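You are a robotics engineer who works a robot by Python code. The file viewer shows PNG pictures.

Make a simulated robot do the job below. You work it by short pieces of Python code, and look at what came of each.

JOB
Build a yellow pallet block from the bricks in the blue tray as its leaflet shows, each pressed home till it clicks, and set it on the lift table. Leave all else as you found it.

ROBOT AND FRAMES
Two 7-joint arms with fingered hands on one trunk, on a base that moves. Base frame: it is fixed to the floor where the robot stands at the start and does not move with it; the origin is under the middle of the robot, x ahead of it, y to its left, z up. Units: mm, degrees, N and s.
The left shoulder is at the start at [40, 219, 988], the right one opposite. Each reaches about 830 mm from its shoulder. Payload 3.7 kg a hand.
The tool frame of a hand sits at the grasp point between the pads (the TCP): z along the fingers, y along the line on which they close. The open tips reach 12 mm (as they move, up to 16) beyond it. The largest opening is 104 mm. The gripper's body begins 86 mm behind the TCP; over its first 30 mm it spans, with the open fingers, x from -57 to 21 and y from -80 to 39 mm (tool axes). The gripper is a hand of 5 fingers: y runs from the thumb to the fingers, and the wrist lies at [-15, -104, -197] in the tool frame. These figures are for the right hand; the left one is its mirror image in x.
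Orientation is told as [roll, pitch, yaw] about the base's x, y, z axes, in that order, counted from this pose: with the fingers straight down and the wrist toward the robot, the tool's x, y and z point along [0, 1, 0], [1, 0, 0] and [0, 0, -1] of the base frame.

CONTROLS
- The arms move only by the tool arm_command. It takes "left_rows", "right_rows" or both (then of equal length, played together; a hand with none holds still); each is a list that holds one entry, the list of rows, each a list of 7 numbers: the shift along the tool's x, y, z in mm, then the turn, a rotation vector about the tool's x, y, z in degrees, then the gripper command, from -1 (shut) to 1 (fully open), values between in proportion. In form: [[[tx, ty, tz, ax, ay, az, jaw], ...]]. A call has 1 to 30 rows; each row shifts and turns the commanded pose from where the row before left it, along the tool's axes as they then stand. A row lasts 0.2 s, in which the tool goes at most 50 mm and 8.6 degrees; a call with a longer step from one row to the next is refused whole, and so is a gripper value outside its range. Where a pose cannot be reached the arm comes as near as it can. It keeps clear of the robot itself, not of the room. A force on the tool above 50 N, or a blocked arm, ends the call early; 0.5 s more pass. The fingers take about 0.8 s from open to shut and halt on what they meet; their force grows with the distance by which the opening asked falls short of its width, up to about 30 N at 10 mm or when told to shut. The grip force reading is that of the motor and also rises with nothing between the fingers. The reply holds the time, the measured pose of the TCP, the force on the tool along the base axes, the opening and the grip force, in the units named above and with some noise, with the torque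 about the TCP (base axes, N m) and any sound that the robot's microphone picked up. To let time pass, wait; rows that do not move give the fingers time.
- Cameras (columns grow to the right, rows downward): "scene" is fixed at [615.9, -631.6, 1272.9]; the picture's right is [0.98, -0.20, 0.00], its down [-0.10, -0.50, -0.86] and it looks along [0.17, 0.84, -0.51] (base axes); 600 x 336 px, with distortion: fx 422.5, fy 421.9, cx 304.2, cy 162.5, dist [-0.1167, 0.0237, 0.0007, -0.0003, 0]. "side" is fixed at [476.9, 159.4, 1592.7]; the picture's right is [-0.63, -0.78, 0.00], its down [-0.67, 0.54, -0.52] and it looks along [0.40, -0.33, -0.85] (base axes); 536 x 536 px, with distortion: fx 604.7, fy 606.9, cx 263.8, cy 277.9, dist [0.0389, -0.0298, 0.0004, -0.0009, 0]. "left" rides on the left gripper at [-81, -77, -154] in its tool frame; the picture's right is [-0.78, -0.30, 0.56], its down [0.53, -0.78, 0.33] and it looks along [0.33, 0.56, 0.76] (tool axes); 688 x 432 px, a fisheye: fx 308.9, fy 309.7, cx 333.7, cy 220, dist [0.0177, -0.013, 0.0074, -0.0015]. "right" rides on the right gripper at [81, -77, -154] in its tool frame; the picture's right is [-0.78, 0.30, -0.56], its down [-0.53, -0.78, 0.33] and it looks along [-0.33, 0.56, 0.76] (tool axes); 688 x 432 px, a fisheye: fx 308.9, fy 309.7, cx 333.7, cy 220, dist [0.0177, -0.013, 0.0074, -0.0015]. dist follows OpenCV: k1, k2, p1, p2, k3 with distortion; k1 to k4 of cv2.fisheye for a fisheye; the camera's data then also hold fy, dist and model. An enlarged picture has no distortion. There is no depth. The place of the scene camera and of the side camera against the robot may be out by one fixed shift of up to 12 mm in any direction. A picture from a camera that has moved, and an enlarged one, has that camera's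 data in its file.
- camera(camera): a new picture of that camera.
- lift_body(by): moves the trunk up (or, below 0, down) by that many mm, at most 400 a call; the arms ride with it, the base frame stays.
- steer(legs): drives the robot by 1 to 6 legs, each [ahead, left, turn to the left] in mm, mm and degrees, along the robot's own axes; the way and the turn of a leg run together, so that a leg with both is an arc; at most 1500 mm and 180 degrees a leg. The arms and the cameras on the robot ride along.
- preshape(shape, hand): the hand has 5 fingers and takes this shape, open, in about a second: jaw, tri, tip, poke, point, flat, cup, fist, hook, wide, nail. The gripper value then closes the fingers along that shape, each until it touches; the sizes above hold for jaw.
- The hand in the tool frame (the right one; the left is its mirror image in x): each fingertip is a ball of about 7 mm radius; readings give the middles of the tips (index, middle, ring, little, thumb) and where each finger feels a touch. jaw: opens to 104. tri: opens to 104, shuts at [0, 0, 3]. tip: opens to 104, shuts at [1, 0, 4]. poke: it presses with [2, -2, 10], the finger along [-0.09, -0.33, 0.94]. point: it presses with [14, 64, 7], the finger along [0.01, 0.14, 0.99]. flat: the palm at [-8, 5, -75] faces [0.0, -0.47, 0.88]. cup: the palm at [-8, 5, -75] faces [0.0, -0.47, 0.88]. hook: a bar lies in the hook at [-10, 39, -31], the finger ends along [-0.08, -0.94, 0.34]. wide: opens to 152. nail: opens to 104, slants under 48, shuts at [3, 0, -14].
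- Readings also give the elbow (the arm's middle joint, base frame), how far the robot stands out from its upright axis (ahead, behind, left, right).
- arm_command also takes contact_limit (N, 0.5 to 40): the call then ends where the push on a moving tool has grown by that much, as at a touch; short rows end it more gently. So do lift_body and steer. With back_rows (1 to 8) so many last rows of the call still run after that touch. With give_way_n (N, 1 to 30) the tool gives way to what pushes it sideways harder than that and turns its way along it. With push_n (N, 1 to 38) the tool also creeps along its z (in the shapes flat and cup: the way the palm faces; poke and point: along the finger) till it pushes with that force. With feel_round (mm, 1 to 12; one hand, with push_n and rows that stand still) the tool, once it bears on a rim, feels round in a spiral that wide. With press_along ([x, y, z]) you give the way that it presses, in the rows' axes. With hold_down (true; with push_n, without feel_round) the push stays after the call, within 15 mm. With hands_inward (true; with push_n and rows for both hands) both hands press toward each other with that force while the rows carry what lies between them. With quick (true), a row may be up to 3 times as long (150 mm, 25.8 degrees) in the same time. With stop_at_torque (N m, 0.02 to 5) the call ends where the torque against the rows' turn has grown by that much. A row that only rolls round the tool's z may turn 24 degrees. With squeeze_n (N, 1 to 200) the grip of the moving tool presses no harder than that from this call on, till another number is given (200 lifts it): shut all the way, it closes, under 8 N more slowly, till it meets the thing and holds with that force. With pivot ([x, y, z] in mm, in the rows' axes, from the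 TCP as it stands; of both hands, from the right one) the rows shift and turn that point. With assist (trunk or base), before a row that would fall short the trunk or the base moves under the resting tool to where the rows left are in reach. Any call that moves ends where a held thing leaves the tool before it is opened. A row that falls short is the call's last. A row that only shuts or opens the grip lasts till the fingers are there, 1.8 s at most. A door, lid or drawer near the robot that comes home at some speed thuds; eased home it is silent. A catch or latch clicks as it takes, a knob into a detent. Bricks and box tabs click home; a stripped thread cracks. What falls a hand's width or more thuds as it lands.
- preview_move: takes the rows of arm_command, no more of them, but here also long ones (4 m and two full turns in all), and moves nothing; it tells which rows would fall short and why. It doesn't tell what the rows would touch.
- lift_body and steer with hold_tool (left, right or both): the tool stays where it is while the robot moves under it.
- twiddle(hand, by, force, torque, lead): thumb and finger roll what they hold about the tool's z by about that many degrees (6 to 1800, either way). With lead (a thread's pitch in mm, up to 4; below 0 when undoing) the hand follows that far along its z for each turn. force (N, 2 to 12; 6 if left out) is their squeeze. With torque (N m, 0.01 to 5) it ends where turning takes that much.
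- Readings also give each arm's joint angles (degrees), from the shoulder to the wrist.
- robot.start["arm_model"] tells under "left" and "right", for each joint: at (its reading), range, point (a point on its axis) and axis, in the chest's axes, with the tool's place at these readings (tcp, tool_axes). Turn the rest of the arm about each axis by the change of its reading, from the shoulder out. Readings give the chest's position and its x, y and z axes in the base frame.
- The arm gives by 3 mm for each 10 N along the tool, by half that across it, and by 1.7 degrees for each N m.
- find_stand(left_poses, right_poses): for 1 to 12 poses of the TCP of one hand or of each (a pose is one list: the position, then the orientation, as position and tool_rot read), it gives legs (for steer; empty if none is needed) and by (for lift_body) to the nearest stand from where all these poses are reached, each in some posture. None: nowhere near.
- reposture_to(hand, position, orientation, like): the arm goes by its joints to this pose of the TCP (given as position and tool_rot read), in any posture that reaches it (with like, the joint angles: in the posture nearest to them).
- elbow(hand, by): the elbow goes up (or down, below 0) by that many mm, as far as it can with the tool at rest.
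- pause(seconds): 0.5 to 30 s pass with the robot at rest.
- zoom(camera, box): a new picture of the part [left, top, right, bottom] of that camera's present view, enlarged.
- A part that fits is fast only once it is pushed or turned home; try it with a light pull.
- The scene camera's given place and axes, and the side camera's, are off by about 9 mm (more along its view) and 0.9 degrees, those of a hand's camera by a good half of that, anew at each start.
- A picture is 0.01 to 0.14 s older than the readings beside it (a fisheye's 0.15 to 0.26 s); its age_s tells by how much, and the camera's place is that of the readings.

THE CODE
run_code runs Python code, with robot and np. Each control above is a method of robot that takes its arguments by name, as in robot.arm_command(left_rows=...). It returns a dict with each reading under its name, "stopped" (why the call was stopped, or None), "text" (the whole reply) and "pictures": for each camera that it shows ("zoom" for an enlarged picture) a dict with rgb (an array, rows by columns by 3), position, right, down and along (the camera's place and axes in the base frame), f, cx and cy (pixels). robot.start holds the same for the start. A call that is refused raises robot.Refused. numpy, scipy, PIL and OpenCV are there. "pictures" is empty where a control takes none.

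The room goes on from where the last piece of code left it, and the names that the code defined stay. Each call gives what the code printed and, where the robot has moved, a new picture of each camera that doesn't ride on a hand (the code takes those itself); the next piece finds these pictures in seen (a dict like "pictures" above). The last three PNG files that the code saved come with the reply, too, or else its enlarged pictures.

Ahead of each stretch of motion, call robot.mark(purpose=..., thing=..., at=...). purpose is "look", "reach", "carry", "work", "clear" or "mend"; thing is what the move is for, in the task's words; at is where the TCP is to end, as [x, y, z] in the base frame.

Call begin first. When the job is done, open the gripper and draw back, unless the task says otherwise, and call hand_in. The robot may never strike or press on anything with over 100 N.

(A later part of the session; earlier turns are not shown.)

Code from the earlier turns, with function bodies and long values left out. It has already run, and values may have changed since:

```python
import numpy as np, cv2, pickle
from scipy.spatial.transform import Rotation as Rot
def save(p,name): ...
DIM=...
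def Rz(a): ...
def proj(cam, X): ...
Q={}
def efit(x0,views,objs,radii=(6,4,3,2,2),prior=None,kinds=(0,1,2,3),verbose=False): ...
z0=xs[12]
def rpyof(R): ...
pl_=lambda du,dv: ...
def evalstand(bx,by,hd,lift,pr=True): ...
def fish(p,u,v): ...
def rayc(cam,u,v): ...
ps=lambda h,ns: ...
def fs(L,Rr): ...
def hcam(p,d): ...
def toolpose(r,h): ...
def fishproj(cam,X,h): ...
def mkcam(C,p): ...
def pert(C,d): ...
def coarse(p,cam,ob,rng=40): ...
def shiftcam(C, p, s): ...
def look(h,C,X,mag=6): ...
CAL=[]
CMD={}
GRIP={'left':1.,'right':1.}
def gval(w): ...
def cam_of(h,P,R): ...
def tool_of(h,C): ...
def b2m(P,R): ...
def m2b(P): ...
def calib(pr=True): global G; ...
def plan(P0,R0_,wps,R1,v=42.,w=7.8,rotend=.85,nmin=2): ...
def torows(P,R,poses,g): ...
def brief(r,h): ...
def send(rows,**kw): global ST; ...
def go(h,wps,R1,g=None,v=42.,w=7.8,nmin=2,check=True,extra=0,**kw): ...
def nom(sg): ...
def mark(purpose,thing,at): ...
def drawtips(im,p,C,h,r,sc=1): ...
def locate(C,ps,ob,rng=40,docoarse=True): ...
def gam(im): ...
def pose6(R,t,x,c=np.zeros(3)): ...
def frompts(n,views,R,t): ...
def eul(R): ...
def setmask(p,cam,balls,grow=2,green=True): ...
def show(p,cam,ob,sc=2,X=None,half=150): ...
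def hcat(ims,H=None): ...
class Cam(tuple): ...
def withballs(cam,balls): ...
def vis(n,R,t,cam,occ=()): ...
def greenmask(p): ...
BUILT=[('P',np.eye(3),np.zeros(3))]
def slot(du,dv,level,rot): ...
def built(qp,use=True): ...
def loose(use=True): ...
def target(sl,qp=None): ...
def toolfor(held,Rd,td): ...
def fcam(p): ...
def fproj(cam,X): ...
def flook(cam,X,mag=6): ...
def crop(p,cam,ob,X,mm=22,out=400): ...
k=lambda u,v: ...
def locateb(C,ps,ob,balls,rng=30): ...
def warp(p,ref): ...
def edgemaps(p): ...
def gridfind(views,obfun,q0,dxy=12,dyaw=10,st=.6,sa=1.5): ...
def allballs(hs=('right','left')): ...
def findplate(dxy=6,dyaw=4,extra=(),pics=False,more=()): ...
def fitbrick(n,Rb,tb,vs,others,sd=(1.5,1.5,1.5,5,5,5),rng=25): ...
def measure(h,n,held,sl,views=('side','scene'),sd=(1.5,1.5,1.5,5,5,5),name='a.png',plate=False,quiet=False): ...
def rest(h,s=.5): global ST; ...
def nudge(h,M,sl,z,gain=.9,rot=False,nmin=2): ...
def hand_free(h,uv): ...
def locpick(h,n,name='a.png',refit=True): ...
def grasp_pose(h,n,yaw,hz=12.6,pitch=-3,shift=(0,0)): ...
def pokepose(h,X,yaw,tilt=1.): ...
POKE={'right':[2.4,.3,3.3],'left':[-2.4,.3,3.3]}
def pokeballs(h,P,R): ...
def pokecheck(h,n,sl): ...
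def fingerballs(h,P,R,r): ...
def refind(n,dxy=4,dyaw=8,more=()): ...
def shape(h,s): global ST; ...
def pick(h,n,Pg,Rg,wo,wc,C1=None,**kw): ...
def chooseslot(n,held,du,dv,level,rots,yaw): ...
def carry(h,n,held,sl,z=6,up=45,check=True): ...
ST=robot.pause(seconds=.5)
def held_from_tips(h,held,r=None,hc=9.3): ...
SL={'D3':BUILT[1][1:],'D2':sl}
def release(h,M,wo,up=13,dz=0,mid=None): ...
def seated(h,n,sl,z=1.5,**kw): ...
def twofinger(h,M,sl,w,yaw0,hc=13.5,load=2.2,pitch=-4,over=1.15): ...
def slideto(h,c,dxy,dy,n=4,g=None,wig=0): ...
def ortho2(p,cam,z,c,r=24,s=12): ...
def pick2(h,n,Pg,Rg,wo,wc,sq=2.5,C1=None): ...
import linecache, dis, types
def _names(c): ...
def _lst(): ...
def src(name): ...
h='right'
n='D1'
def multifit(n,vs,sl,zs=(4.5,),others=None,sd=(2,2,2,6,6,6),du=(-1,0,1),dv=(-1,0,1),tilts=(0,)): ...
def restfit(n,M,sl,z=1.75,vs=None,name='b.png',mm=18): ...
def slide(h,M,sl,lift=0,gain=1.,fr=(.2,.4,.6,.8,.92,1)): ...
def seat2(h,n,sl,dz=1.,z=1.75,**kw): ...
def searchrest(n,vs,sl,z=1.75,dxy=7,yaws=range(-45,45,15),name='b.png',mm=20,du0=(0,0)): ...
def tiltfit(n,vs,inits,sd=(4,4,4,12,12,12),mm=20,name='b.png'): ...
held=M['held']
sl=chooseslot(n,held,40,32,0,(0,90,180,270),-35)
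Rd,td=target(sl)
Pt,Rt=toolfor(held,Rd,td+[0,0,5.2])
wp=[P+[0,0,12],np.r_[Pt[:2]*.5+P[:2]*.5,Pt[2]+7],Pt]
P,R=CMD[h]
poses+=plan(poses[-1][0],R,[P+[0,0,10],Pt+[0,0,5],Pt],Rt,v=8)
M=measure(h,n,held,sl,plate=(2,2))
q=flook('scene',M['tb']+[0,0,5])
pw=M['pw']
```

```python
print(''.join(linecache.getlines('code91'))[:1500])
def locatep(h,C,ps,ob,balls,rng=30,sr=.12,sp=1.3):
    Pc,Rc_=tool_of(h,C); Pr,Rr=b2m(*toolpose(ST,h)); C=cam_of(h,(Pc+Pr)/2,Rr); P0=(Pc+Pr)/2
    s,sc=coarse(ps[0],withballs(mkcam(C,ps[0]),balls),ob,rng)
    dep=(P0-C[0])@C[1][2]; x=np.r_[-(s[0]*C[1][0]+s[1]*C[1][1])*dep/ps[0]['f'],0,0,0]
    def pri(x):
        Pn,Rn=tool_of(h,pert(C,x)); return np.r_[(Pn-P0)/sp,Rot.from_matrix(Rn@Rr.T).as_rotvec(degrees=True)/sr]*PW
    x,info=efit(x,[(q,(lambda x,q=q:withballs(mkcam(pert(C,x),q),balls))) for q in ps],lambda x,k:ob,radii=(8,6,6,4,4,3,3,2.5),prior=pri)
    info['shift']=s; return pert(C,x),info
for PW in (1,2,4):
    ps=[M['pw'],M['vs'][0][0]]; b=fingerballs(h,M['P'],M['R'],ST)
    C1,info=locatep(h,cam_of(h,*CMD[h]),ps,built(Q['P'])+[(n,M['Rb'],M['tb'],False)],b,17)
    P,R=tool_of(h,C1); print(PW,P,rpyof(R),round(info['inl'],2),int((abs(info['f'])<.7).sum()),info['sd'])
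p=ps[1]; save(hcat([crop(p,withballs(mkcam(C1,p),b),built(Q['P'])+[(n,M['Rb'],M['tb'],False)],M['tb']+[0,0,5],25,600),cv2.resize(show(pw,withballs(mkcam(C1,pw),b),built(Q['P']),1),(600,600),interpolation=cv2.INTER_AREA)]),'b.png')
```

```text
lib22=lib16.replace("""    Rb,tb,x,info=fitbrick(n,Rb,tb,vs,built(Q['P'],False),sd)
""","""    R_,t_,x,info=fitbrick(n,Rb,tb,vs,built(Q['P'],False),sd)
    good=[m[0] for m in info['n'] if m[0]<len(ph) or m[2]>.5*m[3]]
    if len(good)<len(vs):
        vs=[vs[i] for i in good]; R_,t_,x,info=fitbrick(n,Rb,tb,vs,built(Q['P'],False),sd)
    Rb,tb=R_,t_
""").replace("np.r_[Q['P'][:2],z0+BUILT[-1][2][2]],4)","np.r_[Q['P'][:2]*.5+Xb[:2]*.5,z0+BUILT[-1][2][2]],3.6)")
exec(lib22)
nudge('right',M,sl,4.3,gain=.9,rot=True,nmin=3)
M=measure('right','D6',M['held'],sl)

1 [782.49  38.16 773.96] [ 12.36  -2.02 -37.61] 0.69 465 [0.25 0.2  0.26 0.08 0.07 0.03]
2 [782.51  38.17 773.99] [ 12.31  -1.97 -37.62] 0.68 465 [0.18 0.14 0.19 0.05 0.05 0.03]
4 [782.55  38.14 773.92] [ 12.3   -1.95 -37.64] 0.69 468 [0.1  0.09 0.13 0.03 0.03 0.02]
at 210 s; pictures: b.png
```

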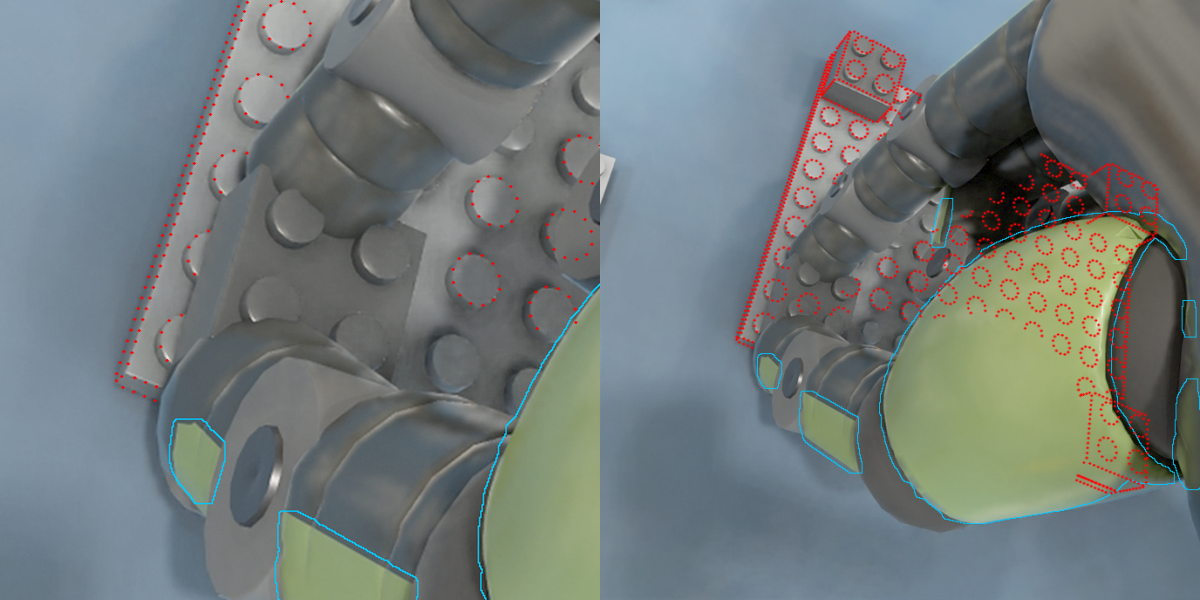

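```python
PW=2
def measure(h,n,held,sl,views=('side','scene'),sd=(1.5,1.5,1.5,5,5,5),name='a.png',plate=False,ends=(1,-1)):
    if plate: findplate(*([] if plate is True else plate))
    td=target(sl); C=cam_of(h,*CMD[h]); Pc,Rc_=CMD[h]
    Xb=Pc+Rc_@held[1]+[0,0,6]; L=max(DIM[n]); ax=(Rc_@held[0])[:,0]
    cs=[Xb] if L<=4 else [Xb+ax*s*(L*4-14) for s in ends]
    ph=[look(h,C,c) for c in cs]
    pw=look(h,C,np.r_[Q['P'][:2]*.5+Xb[:2]*.5,z0+BUILT[-1][2][2]],3.6)
    pf=[flook(c,Xb) for c in views]
    for p in ph+[pw]+pf: greenmask(p)
    Rb,tb=Rc_@held[0],Pc+Rc_@held[1]; balls=fingerballs(h,Pc,Rc_,ST)
    C1,info=locatep(h,C,[pw]+ph,built(Q['P'])+[(n,Rb,tb,False)],balls,rng=int(3.3*pw['f']/200))
    P,R=tool_of(h,C1); balls=fingerballs(h,P,R,ST); Rb,tb=R@held[0],P+R@held[1]
    print('tool',P,rpyof(R),'err',P-Pc,'read-vis',b2m(*toolpose(ST,h))[0]-P,'inl',round(info['inl'],2),len(info['f']),info['sd'][:3])
    vs=[(p,lambda x,p=p:withballs(mkcam(C1,p),balls)) for p in ph]+[(p,lambda x,p=p:withballs(fcam(p),balls)) for p in pf]; allv=vs
    R_,t_,x,info=fitbrick(n,Rb,tb,vs,built(Q['P'],False),sd)
    good=[m[0] for m in info['n'] if m[0]<len(ph) or m[2]>.5*m[3]]
    if len(good)<len(vs):
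        vs=[vs[i] for i in good]; R_,t_,x,info=fitbrick(n,Rb,tb,vs,built(Q['P'],False),sd)
    Rb,tb=R_,t_; Rp=Rz(Q['P'][2]); off=(tb-td[1])@Rp
    print('brick off (u,v,z)',off,'rot',eul(Rp.T@Rb@sl[0].T),'(plate axes) inl',round(info['inl'],2),[(vs[m[0]][0]['cam'],)+m[2:] for m in info['n']],'sd',info['sd'],'slip',x)
    print('   tips in brick',[(P+R@np.array(ST[h+'_fingertips'][k])-tb)@Rb for k in (0,4)],'F',ST.get(h+'_mean force'))
    ob=[(n,Rb,tb,True)]+built(Q['P']); mm=max(20,min(L*4+10,60))
    save(hcat([crop(p,cf(0),ob,(tb+[0,0,6] if (L<=4 or i>=len(ph)) else cs[i]),mm if (i>=len(ph) or L<=4) else 24) for i,(p,cf) in enumerate(allv)]),name)
    return dict(P=P,R=R,Rb=Rb,tb=tb,held=(R.T@Rb,(tb-P)@R),C=C1,vs=vs,allv=allv,pw=pw,info=info,off=off,rot=eul(Rp.T@Rb@sl[0].T))
M=measure(h,n,M['held'],sl,views=(),sd=(.7,.7,.7,4,4,4))
nudge(h,M,sl,4.2,gain=.9,rot=True,nmin=3)
M=measure(h,n,M['held'],sl,views=(),sd=(.7,.7,.7,4,4,4),plate=(1.5,1.5))
```

```text
tool [782.6   38.07 773.8 ] [ 12.33  -1.97 -37.64] err [-0.78 -1.81 -0.82] read-vis [ 0.23 -1.14 -1.44] inl 0.64 649 [0.19 0.15 0.18]
brick off (u,v,z) [-2.52 -0.36  3.68] rot [ 1.36 -1.03  1.16] (plate axes) inl 0.77 [('right', 47, 72)] sd [0.14 0.26 0.47 0.64 0.69 0.4 ] slip [ 0.   -0.05 -0.03 -0.17 -0.13 -0.1 ]
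   tips in brick [array([-10.6 ,  -0.83,   7.41]), array([11.89, -0.83,  7.31])] F [-0.49, 0.23, -0.05]
right t 211.3 stop None pos [784.23  41.83 774.06] rot [11.5, -3.4, -38.9] F [0.3, -0.1, -0.8] w 10.3 gf 2.7 tips [0.7, 9.8, 4.0] [-0.5, -12.6, 2.5] elb [610.5, -223.2, 944.8]
    ['right_touch: [[2.3, 7.6, 3.6], -, -, -, [-0.4, -8.6, 3.6]]', "right joints allow a turn about the tool's z of: [60.0, -120.0]"]
plate [786.48 -10.23  55.03] moved [-0.   -0.02  0.02] inl 0.82 2313
tool [783.12  42.05 774.73] [ 11.52  -3.49 -38.77] err [-0.4   1.65  0.4 ] read-vis [ 0.9  -0.31 -0.77] inl 0.69 613 [0.19 0.15 0.19]
brick off (u,v,z) [1.13 1.26 4.71] rot [-0.43 -0.58 -0.76] (plate axes) inl 0.75 [('right', 60, 74)] sd [0.13 0.25 0.41 0.6  0.68 0.34] slip [ 0.04  0.19  0.11  0.19 -0.54 -0.74]
   tips in brick [array([-10.68,  -0.81,   7.23]), array([11.8 , -0.53,  7.27])] F [-0.27, -0.28, 0.19]
at 212 s; pictures: scene, side, a.png
```

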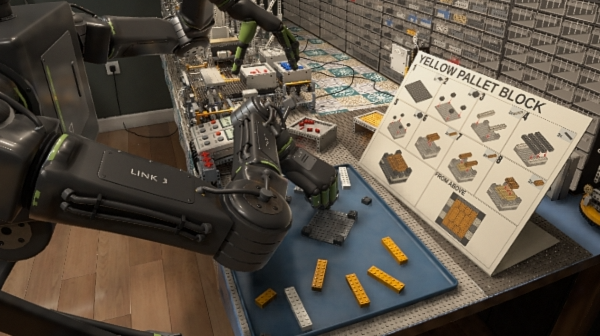

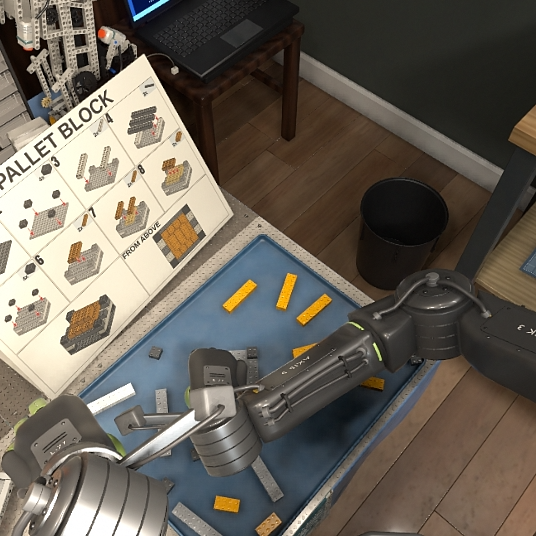

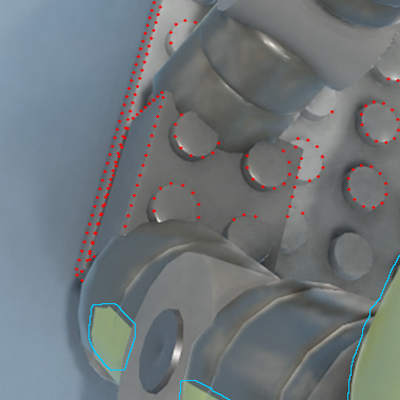

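```python
def step(h,d,yaw=0,c=None,n=2,g=None,**kw):
    """shift by d in plate axes (and turn about c), keeping the commanded pose integrated"""
    P,R=CMD[h]; d=Rz(Q['P'][2])@np.array(d,float); c=P if c is None else c
    poses=[(c+Rz(yaw*s)@(P-c)+d*s,Rz(yaw*s)@R) for s in np.arange(1,n+1)/n]
    r=send({h:torows(P,R,poses,GRIP[h] if g is None else g)},**kw); CMD[h]=poses[-1] if not r['stopped'] else b2m(*toolpose(r,h)); rest(h); return r
CMD[h]=(M['P'],M['R'])
step(h,[-1.0,-.8,-.8],yaw=.6)
M=measure(h,n,M['held'],sl,views=(),sd=(.7,.7,.7,4,4,4))
```

```text
right t 212.6 stop None pos [784.53  40.13 774.46] rot [11.3, -3.5, -38.4] F [-0.5, -0.6, -0.3] w 10.3 gf 2.3 tips [0.7, 9.8, 4.0] [-0.5, -12.6, 2.5] elb [608.1, -225.5, 946.1]
    ['right_touch: [[1.6, 7.8, 3.7], -, -, -, [0.0, -8.8, 2.9]]', "right joints allow a turn about the tool's z of: [60.0, -120.0]"]
tool [784.1   40.69 774.32] [ 11.33  -3.53 -38.26] err [ 0.89 -0.08  0.39] read-vis [ 0.43 -0.56  0.24] inl 0.66 626 [0.19 0.15 0.2 ]
brick off (u,v,z) [0.7  0.13 4.75] rot [ 0.7  -0.66 -0.28] (plate axes) inl 0.69 [('right', 59, 74)] sd [0.14 0.27 0.44 0.67 0.69 0.39] slip [-0.21  0.32  0.45  0.89  0.79 -0.01]
   tips in brick [array([-10.99,  -0.69,   6.99]), array([11.49, -0.39,  6.58])] F [0.15, 0.01, 0.31]
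at 213 s; pictures: scene, side, a.png
```

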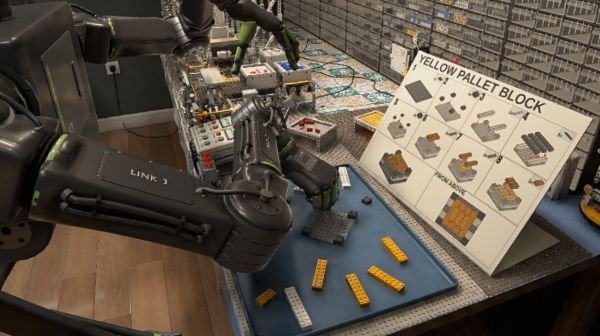

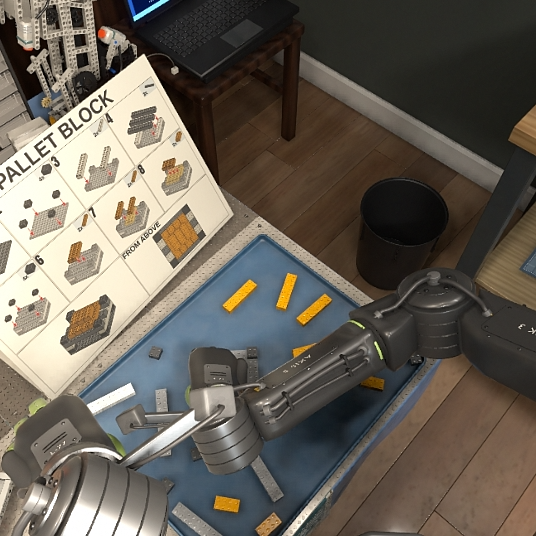

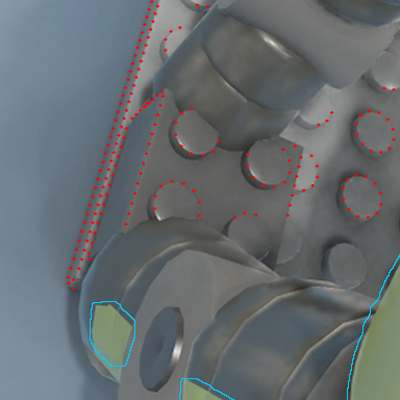

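```python
mark('carry','dark 2x2 brick (fourth foot)',CMD[h][0])
r=send({h:[[0,0,0,0,0,0,gval(13)],[0,0,0,0,0,0,gval(17.5)]]}); rest(h)
cmd=CMD[h]; CMD[h]=(M['P'],M['R']); M=seated(h,n,sl,views=(),plate=(1.5,1.5)); CMD[h]=cmd
M=restfit(n,M,sl,z=1.6)
```

```text
right t 214.4 stop None pos [784.23  40.23 774.46] rot [11.3, -3.5, -38.4] F [0.2, -0.1, 0.1] w 18.6 gf 0.1 tips [1.8, 15.9, 3.6] [0.1, -16.4, 3.2] elb [608.1, -225.5, 946.1]
    ['left_mean force: [0.25, -0.06, -0.05]', 'right_mean force: [0.08, 0.11, -0.03]', "right joints allow a turn about the tool's z of: [60.0, -120.0]"]
plate [786.48 -10.22  55.02] moved [-0.    0.01 -0.01] inl 0.82 2292
tool [783.86  40.88 774.19] [ 11.32  -3.54 -38.42] err [-0.24  0.19 -0.13] read-vis [ 0.37 -0.64  0.27] inl 0.62 635 [0.19 0.15 0.19]
brick off (u,v,z) [-0.09 -0.44  0.66] rot [ 0.41  2.47 -0.39] (plate axes) inl 0.82 [('right', 87, 100)] sd [0.15 0.32 0.57 0.42 0.43 0.19] slip [ 0.7  -0.36 -0.71 -1.77  1.76 -0.25]
   tips in brick [array([-16.21,  -1.56,  12.01]), array([16.07, -1.62,  9.84])] F [-0.25, -0.23, -0.33]
rest off [ 0.65 -0.01  1.6 ] rot [0.  0.  0.5] inl 0.68 94
at 215 s; pictures: scene, side, a.png, b.png
```

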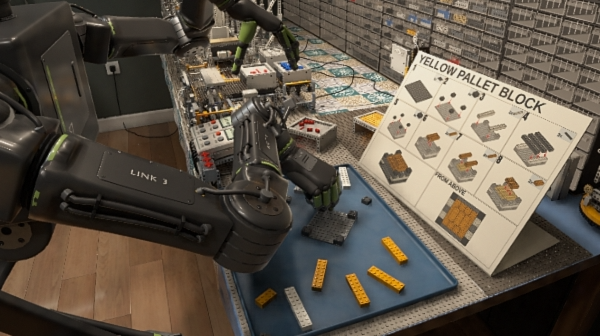

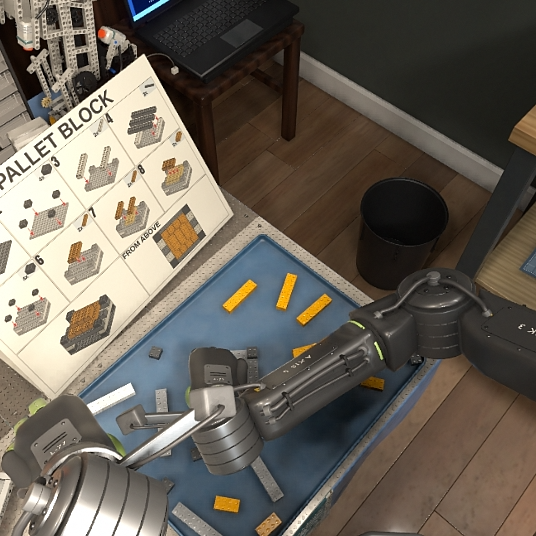

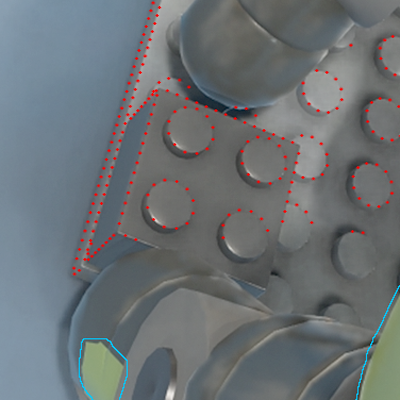

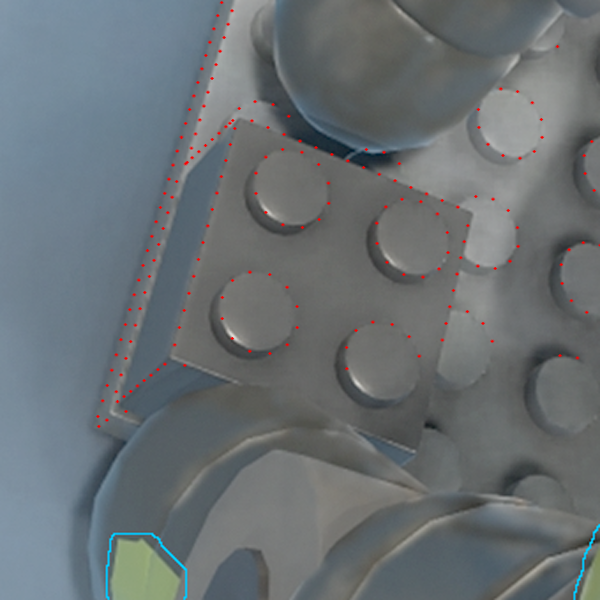

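```python
CAL.append((h,*toolpose(ST,h),M['C'],1.)); SL['D1']=sl; Rp=Rz(Q['P'][2])
BUILT.append(('D1',sl[0],sl[1]+[.2,0,1.5]))
def pokehover(h,X,yaw,clear=5,via=None,tilt=1.,**kw):
    """X: point on a brick's top face"""
    Ph,Rh=pokepose(h,X+[0,0,7+clear],yaw,tilt); P=CMD[h][0]
    wp=[Ph+[0,0,8],Ph] if via is None else [np.r_[P[:2],via],np.r_[P[:2]*.8+Ph[:2]*.2,via],np.r_[Ph[:2],via],Ph]
    go(h,wp,Rh,1.,**kw); rest(h)
def pokeloc(h,X,name='a.png'):
    Cc=cam_of(h,*CMD[h]); b=fingerballs(h,*CMD[h],ST); ph=look(h,Cc,X); pw=look(h,Cc,np.r_[Q['P'][:2]*.5+X[:2]*.5,X[2]-8],3.6)
    for p in (ph,pw): greenmask(p)
    C1,info=locatep(h,Cc,[pw,ph],built(Q['P']),b,rng=17); P,R=tool_of(h,C1); e=P-CMD[h][0]
    print('tip rel. point',(P+R@POKE[h]-X)@Rz(Q['P'][2]),'err',e,'read-vis',b2m(*toolpose(ST,h))[0]-P,round(info['inl'],2),len(info['f']))
    save(crop(ph,withballs(mkcam(C1,ph),b),built(Q['P']),X,26,450),name); CAL.append((h,*toolpose(ST,h),C1,1.))
    return P,R,e
X=target(sl)[1]+Rp@[-.5,0,1.5+9.6]
Ph,Rh=pokepose(h,X+[0,0,38],-20)
mark('clear','dark 2x2 brick (fourth foot)',Ph)
P,R=CMD[h]; poses=[(P+[0,0,1.5],R),(P+[0,0,8],R)]; poses+=plan(poses[-1][0],R,[P+[0,0,25],Ph],Rh,v=14)
r=send({h:torows(P,R,poses,[gval(25)]+[gval(32)]*(len(poses)-1))}); CMD[h]=poses[-1]
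shape(h,'poke')
mark('work','dark 2x2 brick (fourth foot)',pokepose(h,X+[0,0,6],-20)[0])
pokehover(h,X,-20,v=14)
findplate(1.5,1.5); P,R,e=pokeloc(h,X)
```

```text
right t 216.5 stop None pos [782.01  37.25 811.26] rot [5.4, -19.2, -21.0] F [-1.1, -0.8, -0.3] w 32.6 gf 0.1 tips [0.3, 22.4, 3.7] [0.1, -23.7, 3.1] elb [625.3, -228.1, 980.9]
    ["right joints allow a turn about the tool's z of: [60.0, -110.0]"]
right t 218.1 stop None pos [781.71  37.45 811.16] rot [5.5, -19.1, -21.0] F [0.2, 0.1, 0.6] w 0.0 gf 0.0 tips [2.3, 6.2, 4.9] [10.9, -0.5, -38.3] elb [625.3, -228.1, 980.9]
right t 219.1 stop None pos [781.02  39.84 784.16] rot [5.5, -19.1, -21.0] F [-0.3, -0.7, 0.5] w 0.0 gf 0.1 tips [1.3, 1.4, 3.0] [6.2, -2.9, -41.0] elb [623.5, -230.4, 971.2]
    ["right joints allow a turn about the tool's z of: [60.0, -110.0]"]
plate [786.53 -10.22  54.99] moved [ 0.05  0.01 -0.03] inl 0.8 2500
tip rel. point [ 0.49  0.43 12.43] err [-0.07  0.64  0.43] read-vis [ 0.26  0.77 -1.59] 0.65 707
at 220 s; pictures: scene, side, a.png
```

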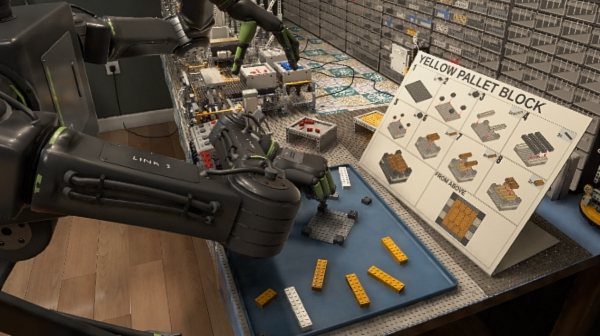

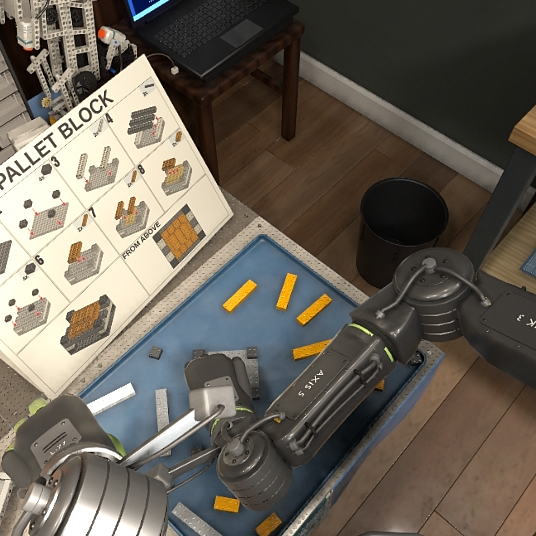

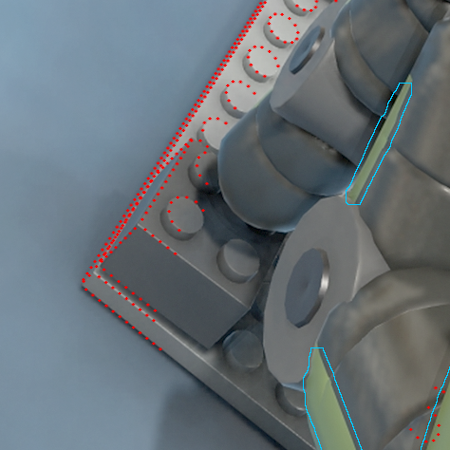

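```python
print(ST['right_fingertips'][0])
def pokepress(h,X,P,R,e,F=21,depth=16,k=.5):
    tip=np.array(ST[h+'_fingertips'][0]); P0,R0_=CMD[h]; Pe=P0+k*e
    d=(X+[0,0,7+2]-(Pe+R@tip)); P1=P0+d
    poses=[(P0+d*[.7,.7,.4],R0_),(P1,R0_)]+[(P1-[0,0,z],R0_) for z in np.arange(2,depth+2.1,2.)]
    r=send({h:torows(P0,R0_,poses,1.)},contact_limit=F); print(r['text'].split('\n')[0] if r['stopped'] else '', r[h+'_ft_torque'])
    CMD[h]=poses[-1]; return r,P1
r,P1=pokepress(h,X,P,R,e)
print(r['text'])
```

```text
[1.3, 1.4, 3.0]
right t 222.2 stop None pos [781.33  39.53 772.86] rot [6.2, -19.7, -21.3] F [-1.3, -1.2, 17.6] w 0.0 gf 0.1 tips [1.3, 1.4, 3.0] [6.2, -2.9, -41.0] elb [617.9, -229.7, 955.8]
    ['right_touch: [[1.2, 0.8, 3.3], -, -, -, -]', "right joints allow a turn about the tool's z of: [70.0, -110.0]", 'heard: click']
 [0.0, -0.06, -0.02]
time_s: 222.2
left_position: [686.0, 183.8, 1014.3]
left_tool_rot: [0.0, 0.0, 4.1]
left_contact_force: [0.0, 0.8, 1.3]
left_ft_torque: [-0.02, 0.03, -0.01]
left_gripper_width: 103.9
left_gripper_force: 0.1
left_shape: jaw
left_fingertips: [[-5.5, 58.1, 3.6], [11.2, 58.8, 4.8], [28.3, 59.9, 0.3], [42.9, 57.4, -19.1], [0.6, -58.9, 2.0]]
left_joint angles: [72.5, 41.5, -42.4, 127.9, 60.9, -115.2, 63.0]
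left_elbow: [525.9, 419.8, 1036.7]
right_position: [770.1, 36.0, 770.3]
right_tool_rot: [6.2, -19.7, -21.3]
right_contact_force: [-1.3, -1.2, 17.6]
right_ft_torque: [0.0, -0.06, -0.02]
right_gripper_width: 0.0
right_gripper_force: 0.1
right_shape: poke
right_fingertips: [[1.3, 1.4, 3.0], [-9.2, -2.6, -46.8], [-25.2, -7.3, -54.9], [-37.5, -7.7, -60.9], [6.2, -2.9, -41.0]]
right_touch: [[1.2, 0.8, 3.3], -, -, -, -]
right_joint angles: [64.9, 6.0, -96.8, 95.0, 10.7, -104.1, 114.6]
right_elbow: [617.9, -229.7, 955.8]
right joints allow a turn about the tool's z of: [70.0, -110.0]
trunk travel left (down, up): [-335.0, 136.0]
robot x, y, heading: [276.5, -20.2, 4.2]
stands out: [524.0, 383.0, 496.0, 285.0]
chest position: [275.5, -18.4, 1095.8]
chest axes: [[0.9975, 0.0713, 0.0004], [-0.0713, 0.9975, -0.0009], [-0.0004, 0.0008, 1.0]]
heard: click
at 222 s; pictures: scene, side
```

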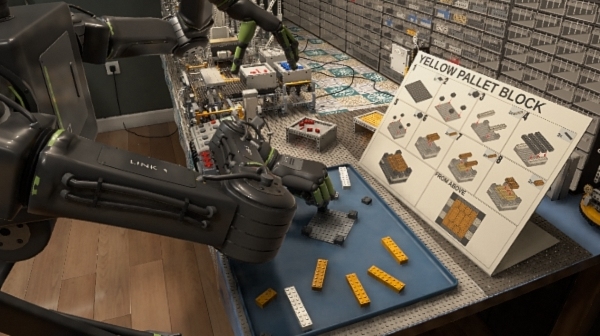

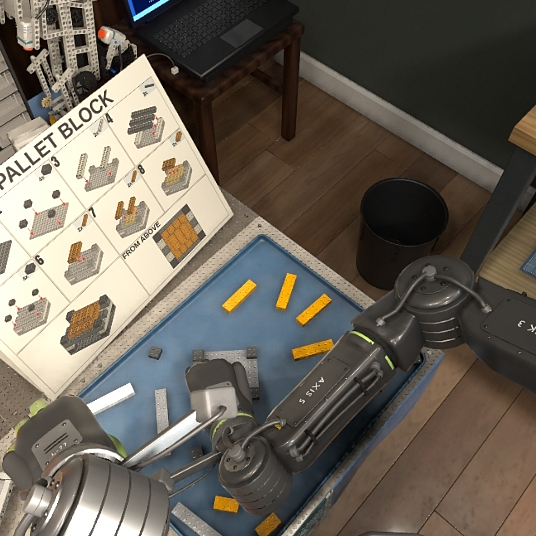

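```python
BUILT[-1]=('D1',*sl)
def setb(n,sl): 
    BUILT[:]=[b for b in BUILT if b[0]!=n]+[(n,*sl)]; SL[n]=sl
def fixedfit(n,sl,z=1.5,more=(),mm=18):
    keep=list(BUILT); BUILT[:]=[b for b in BUILT if b[0]!=n]; Rd,td=target(sl); b=allballs(); X=td+[0,0,5]
    pf=[flook('side',X),flook('scene',X)]
    for p in pf: greenmask(p)
    vs=[(p,lambda x,p=p:withballs(fcam(p),b)) for p in pf]+list(more)
    Rb,tb,x,info=fitbrick(n,Rd,td+[0,0,z],vs,built(Q['P'],False),(1,1,1,3,3,3),rng=6); Rp=Rz(Q['P'][2])
    print(n,'off',(tb-td)@Rp,'rot',eul(Rp.T@Rb@sl[0].T),round(info['inl'],2),[m[2:] for m in info['n']])
    save(hcat([crop(p,cf(0),[(n,Rb,tb,True)]+built(Q['P']),X,mm,450) for p,cf in vs]),'b.png'); BUILT[:]=keep
    return Rb,tb
findplate(1.5,1.5)
Rb,tb=fixedfit('D2',SL['D2'])
Rp=Rz(Q['P'][2]); up=Rb[:,2]@Rp; X=target(SL['D2'])[1]+[0,0,11.1]-Rp@np.r_[up[:2]/np.linalg.norm(up[:2])*.8,0]
mark('work','dark 2x2 brick (second foot)',pokepose(h,X+[0,0,6],-20)[0])
P,R=CMD[h]; Ph,Rh=pokepose(h,X+[0,0,12],-20)
poses=[(P+[0,0,8],R),(P+[0,0,18],R)]; poses+=plan(poses[-1][0],R,[np.r_[P[:2],Ph[2]+14],Ph+[0,0,14],Ph],Rh,v=22)
r=send({h:torows(P,R,poses,1.)}); CMD[h]=poses[-1]; rest(h)
P,R,e=pokeloc(h,X)
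```

```text
plate [786.91  -9.71  55.01] moved [0.38 0.51 0.02] inl 0.8 2584
D2 off [-0.03 -0.08  1.64] rot [-3.43  2.    0.09] 0.86 [(125, 152), (140, 147)]
right t 224.2 stop None pos [835.35   0.98 784.81] rot [5.4, -19.0, -21.2] F [-0.3, -0.3, 0.4] w 0.0 gf 0.0 tips [1.3, 1.4, 3.0] [6.2, -2.9, -41.0] elb [623.3, -264.7, 979.5]
    ['right_touch: [[2.7, 3.7, 6.3], -, -, -, -]', "right joints allow a turn about the tool's z of: [90.0, -100.0]"]
tip rel. point [ 0.01 -2.54 12.72] err [ 2.09 -1.43  0.73] read-vis [-1.16  0.59 -1.53] 0.49 75
at 225 s; pictures: scene, side, b.png, a.png
```

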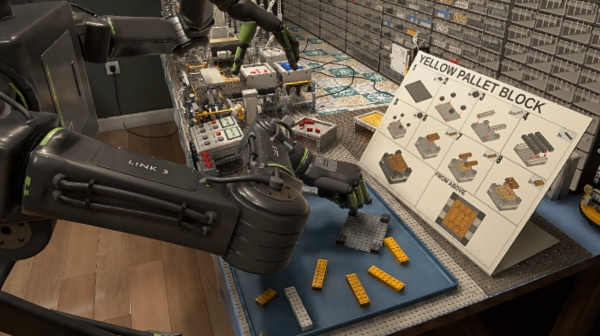

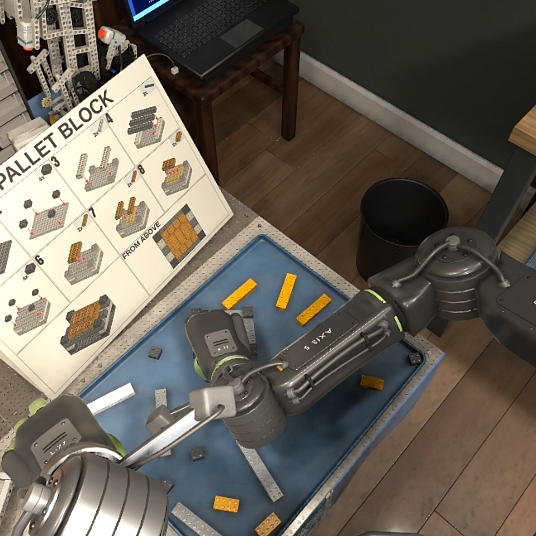

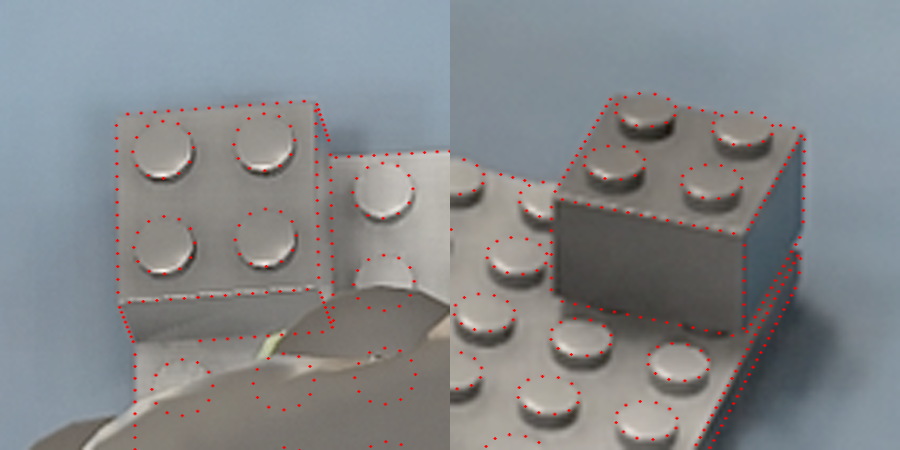

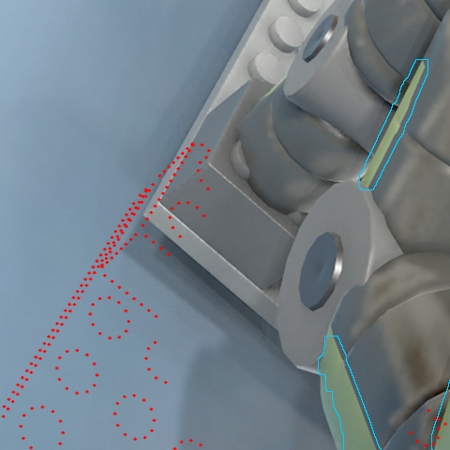

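```python
X0=np.array([830,-45,765.]); q=flook('scene',X0,6); q2=flook('side',X0,5); Cc=cam_of(h,*CMD[h]); ph=look(h,Cc,CMD[h][0]-[0,0,10],5)
save(cv2.resize(gam(q['rgb']),None,fx=2,fy=2,interpolation=cv2.INTER_CUBIC),'a.png'); save(hcat([gam(q2['rgb']),cv2.resize(gam(ph['rgb']),(536,536))]),'b.png'); print(ST['text'])
```

```text
time_s: 224.7
left_position: [687.1, 183.8, 1013.7]
left_tool_rot: [-0.1, 0.0, 4.1]
left_contact_force: [-0.4, 1.1, 0.4]
left_mean force: [-0.05, 0.29, 0.22]
left_ft_torque: [0.03, 0.02, -0.01]
left_gripper_width: 103.9
left_gripper_force: 0.1
left_shape: jaw
left_fingertips: [[-5.5, 58.1, 3.6], [11.2, 58.8, 4.8], [28.3, 59.9, 0.3], [42.9, 57.4, -19.1], [0.6, -58.9, 2.0]]
left_joint angles: [72.3, 41.6, -42.4, 128.3, 60.8, -115.2, 63.2]
left_elbow: [523.6, 420.1, 1037.0]
right_position: [823.9, -2.5, 782.0]
right_tool_rot: [5.4, -19.0, -21.2]
right_contact_force: [1.1, 0.7, 0.3]
right_mean force: [-0.05, 0.29, -0.09]
right_ft_torque: [-0.03, 0.0, -0.01]
right_gripper_width: 0.0
right_gripper_force: 0.2
right_shape: poke
right_fingertips: [[1.3, 1.4, 3.0], [-9.2, -2.6, -46.8], [-25.2, -7.3, -54.9], [-37.5, -7.7, -60.9], [6.2, -2.9, -41.0]]
right_touch: [[2.9, 3.9, 5.7], -, -, -, -]
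right_joint angles: [67.7, 12.8, -94.2, 93.3, 12.8, -96.3, 109.7]
right_elbow: [623.3, -264.7, 979.5]
trunk travel left (down, up): [-335.0, 136.0]
robot x, y, heading: [276.5, -20.2, 4.2]
stands out: [575.0, 381.0, 497.0, 326.0]
chest position: [279.3, -19.5, 1099.0]
chest axes: [[0.9975, 0.0713, -0.0021], [-0.0713, 0.9975, -0.001], [0.002, 0.0011, 1.0]]
at 225 s; pictures: a.png, b.png
```

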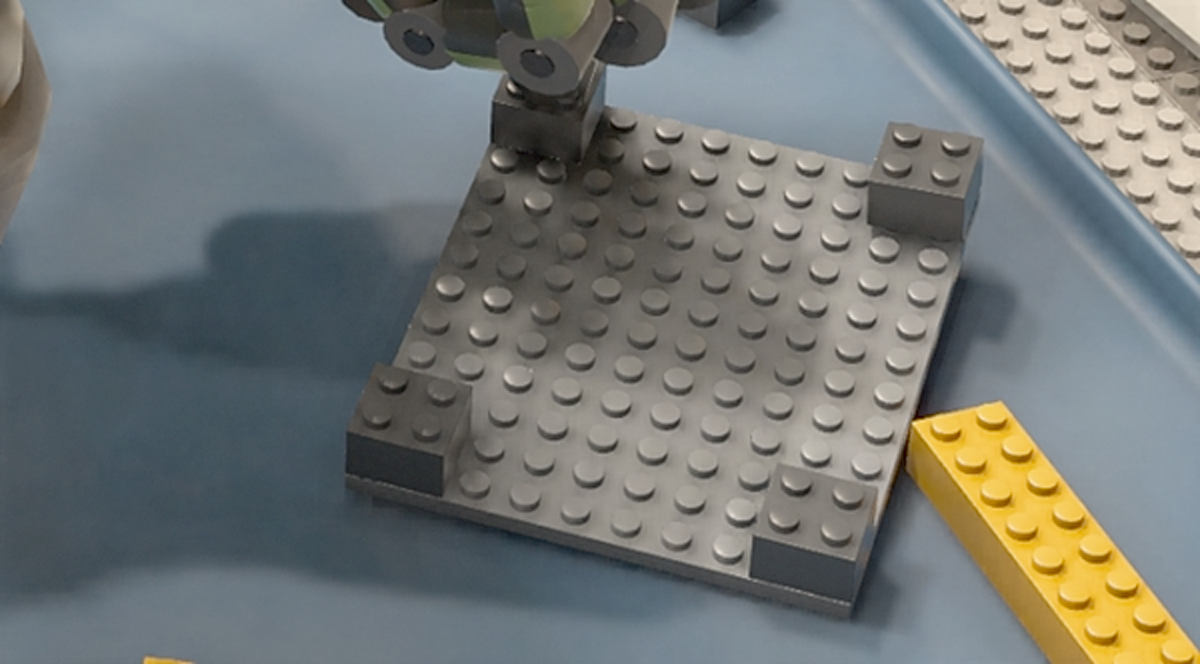

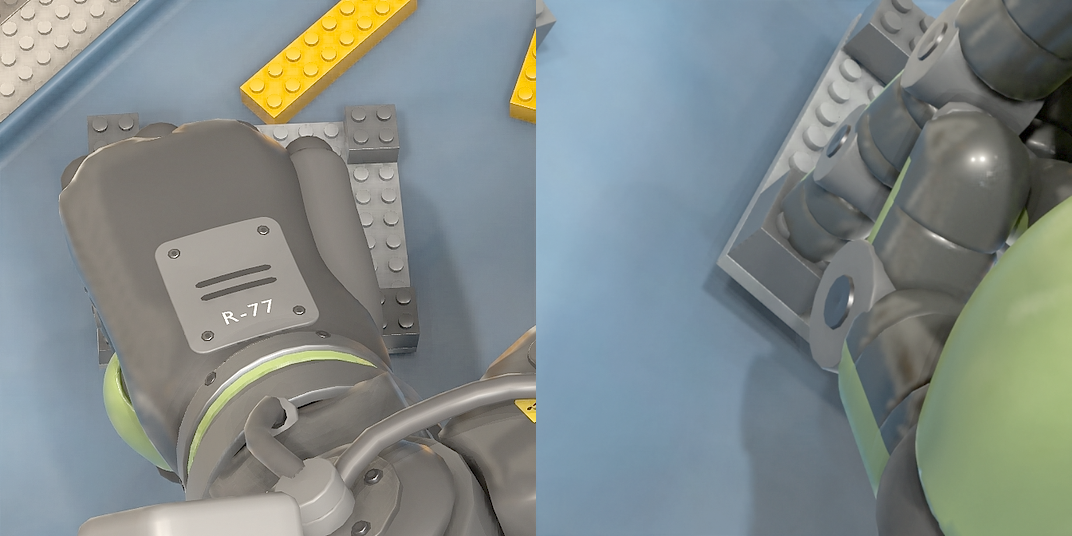

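```python
CAL.pop()
b=allballs(); Xp=np.array([836,-48,762.]); q=flook('scene',Xp,5); q2=flook('side',Xp,5)
for p in (q,q2): greenmask(p)
vs=[(p,withballs(fcam(p),b)) for p in (q,q2)]
def asm(R,t,use=True): return [(n_,R@r_,t+R@p_,use) for n_,r_,p_ in BUILT]
# corners by hand from the scene zoom give the start
best=None
for yw_ in (50,55,60):
  for lift in (9,13):
    Rp_=Rz(yw_); axis=Rp_@np.array([.64,-.77,0]); R_=Rot.from_rotvec(axis*np.arcsin(lift/113)).as_matrix()@Rp_
    tip=CMD[h][0]+CMD[h][1]@[1.3,1.4,3]; t_=np.r_[tip[:2],z0+lift+12.8]-R_@[40,32,12.8]
    x,info=efit(np.zeros(6),[(p,lambda x,c=c:c) for p,c in vs],lambda x,k:asm(*pose6(R_,t_,x)),radii=(14,12,10,8,6,5,4,3,2.5),prior=lambda x:x/10)
    sc=(abs(info['f'])<.7).sum(); print(yw_,lift,sc,round(info['inl'],2))
    if best is None or sc>best[0]: best=(sc,*pose6(R_,t_,x))
_,Ra,ta=best; print(ta-[0,0,z0],eul(Ra),[(Ra@[a,b_,0]+ta)[2]-z0 for a in (-48,48) for b_ in (-40,40)])
Cc=cam_of(h,*CMD[h]); ph=look(h,Cc,CMD[h][0]-[0,0,8]); greenmask(ph); bb=fingerballs(h,*CMD[h],ST)
C1,info=locatep(h,Cc,[ph],asm(Ra,ta),bb,rng=20); P,R=tool_of(h,C1); print(P,P-CMD[h][0],info['inl'])
print('tip in D1',(P+R@[1.3,1.4,3]-ta)@Ra-[40,32,12.8],'touch',(P+R@[2.9,3.9,5.7]-ta)@Ra-[40,32,12.8])
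save(hcat([show(q,vs[0][1],asm(Ra,ta),1.5),cv2.resize(show(ph,withballs(mkcam(C1,ph),bb),asm(Ra,ta),1),(498,498))]),'a.png')
save(cv2.resize(gam(ph['rgb'])[200:480,200:480],(840,840),interpolation=cv2.INTER_CUBIC),'b.png')
```

```text
50 9 598 0.4
50 13 643 0.41
55 9 2077 0.79
55 13 2079 0.8
60 9 2081 0.8
60 13 1604 0.67
[842.08 -46.52   5.41] [ 0.85 -5.69 57.53] [np.float64(0.055131909881311), np.float64(1.2379699116465872), np.float64(9.576117346000046), np.float64(10.758955347765323)]
[832.42   2.54 785.88] [-1.8   0.62  0.46] 0.6084905660377359
tip in D1 [0.18 0.85 4.71] touch [ 2.46 -1.93  2.93]
at 225 s; pictures: a.png, b.png
```

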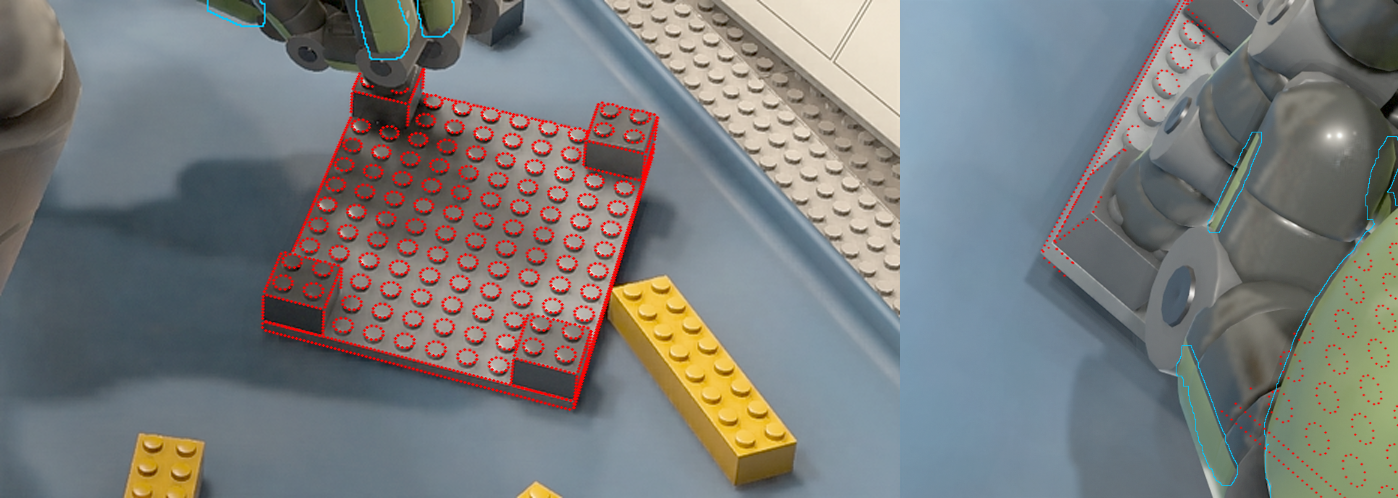

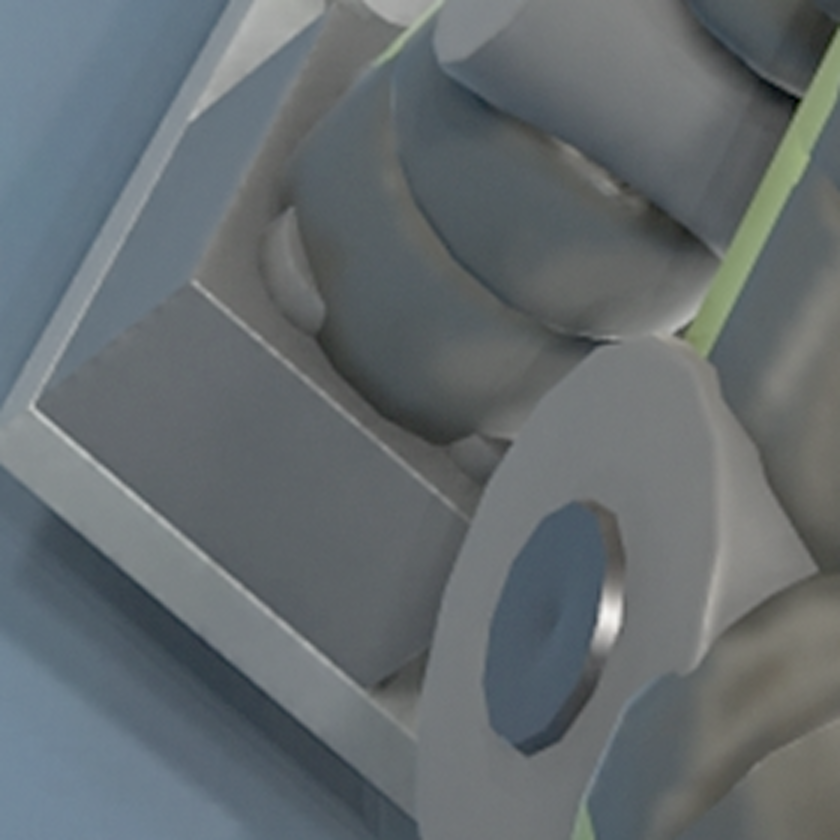

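```python
CMDint=CMD[h]; Pv,Rv=P,R
q=flook('scene',Pv+[-10,-30,35],3.2); cam=fcam(q); im=cv2.resize(gam(q['rgb']),None,fx=2,fy=2,interpolation=cv2.INTER_CUBIC)
for y_ in range(-60,61,20):
    for z_ in range(-80,21,20):
        u,v=proj(cam,(Pv+Rv@[-54,y_,z_])[None])[0]*2; cv2.circle(im,(int(u),int(v)),2,(255,0,0),-1); cv2.putText(im,'%d,%d'%(y_,z_),(int(u)+2,int(v)-2),0,.35,(255,255,0),1)
save(im,'a.png')
```

```text
at 225 s; pictures: a.png
```

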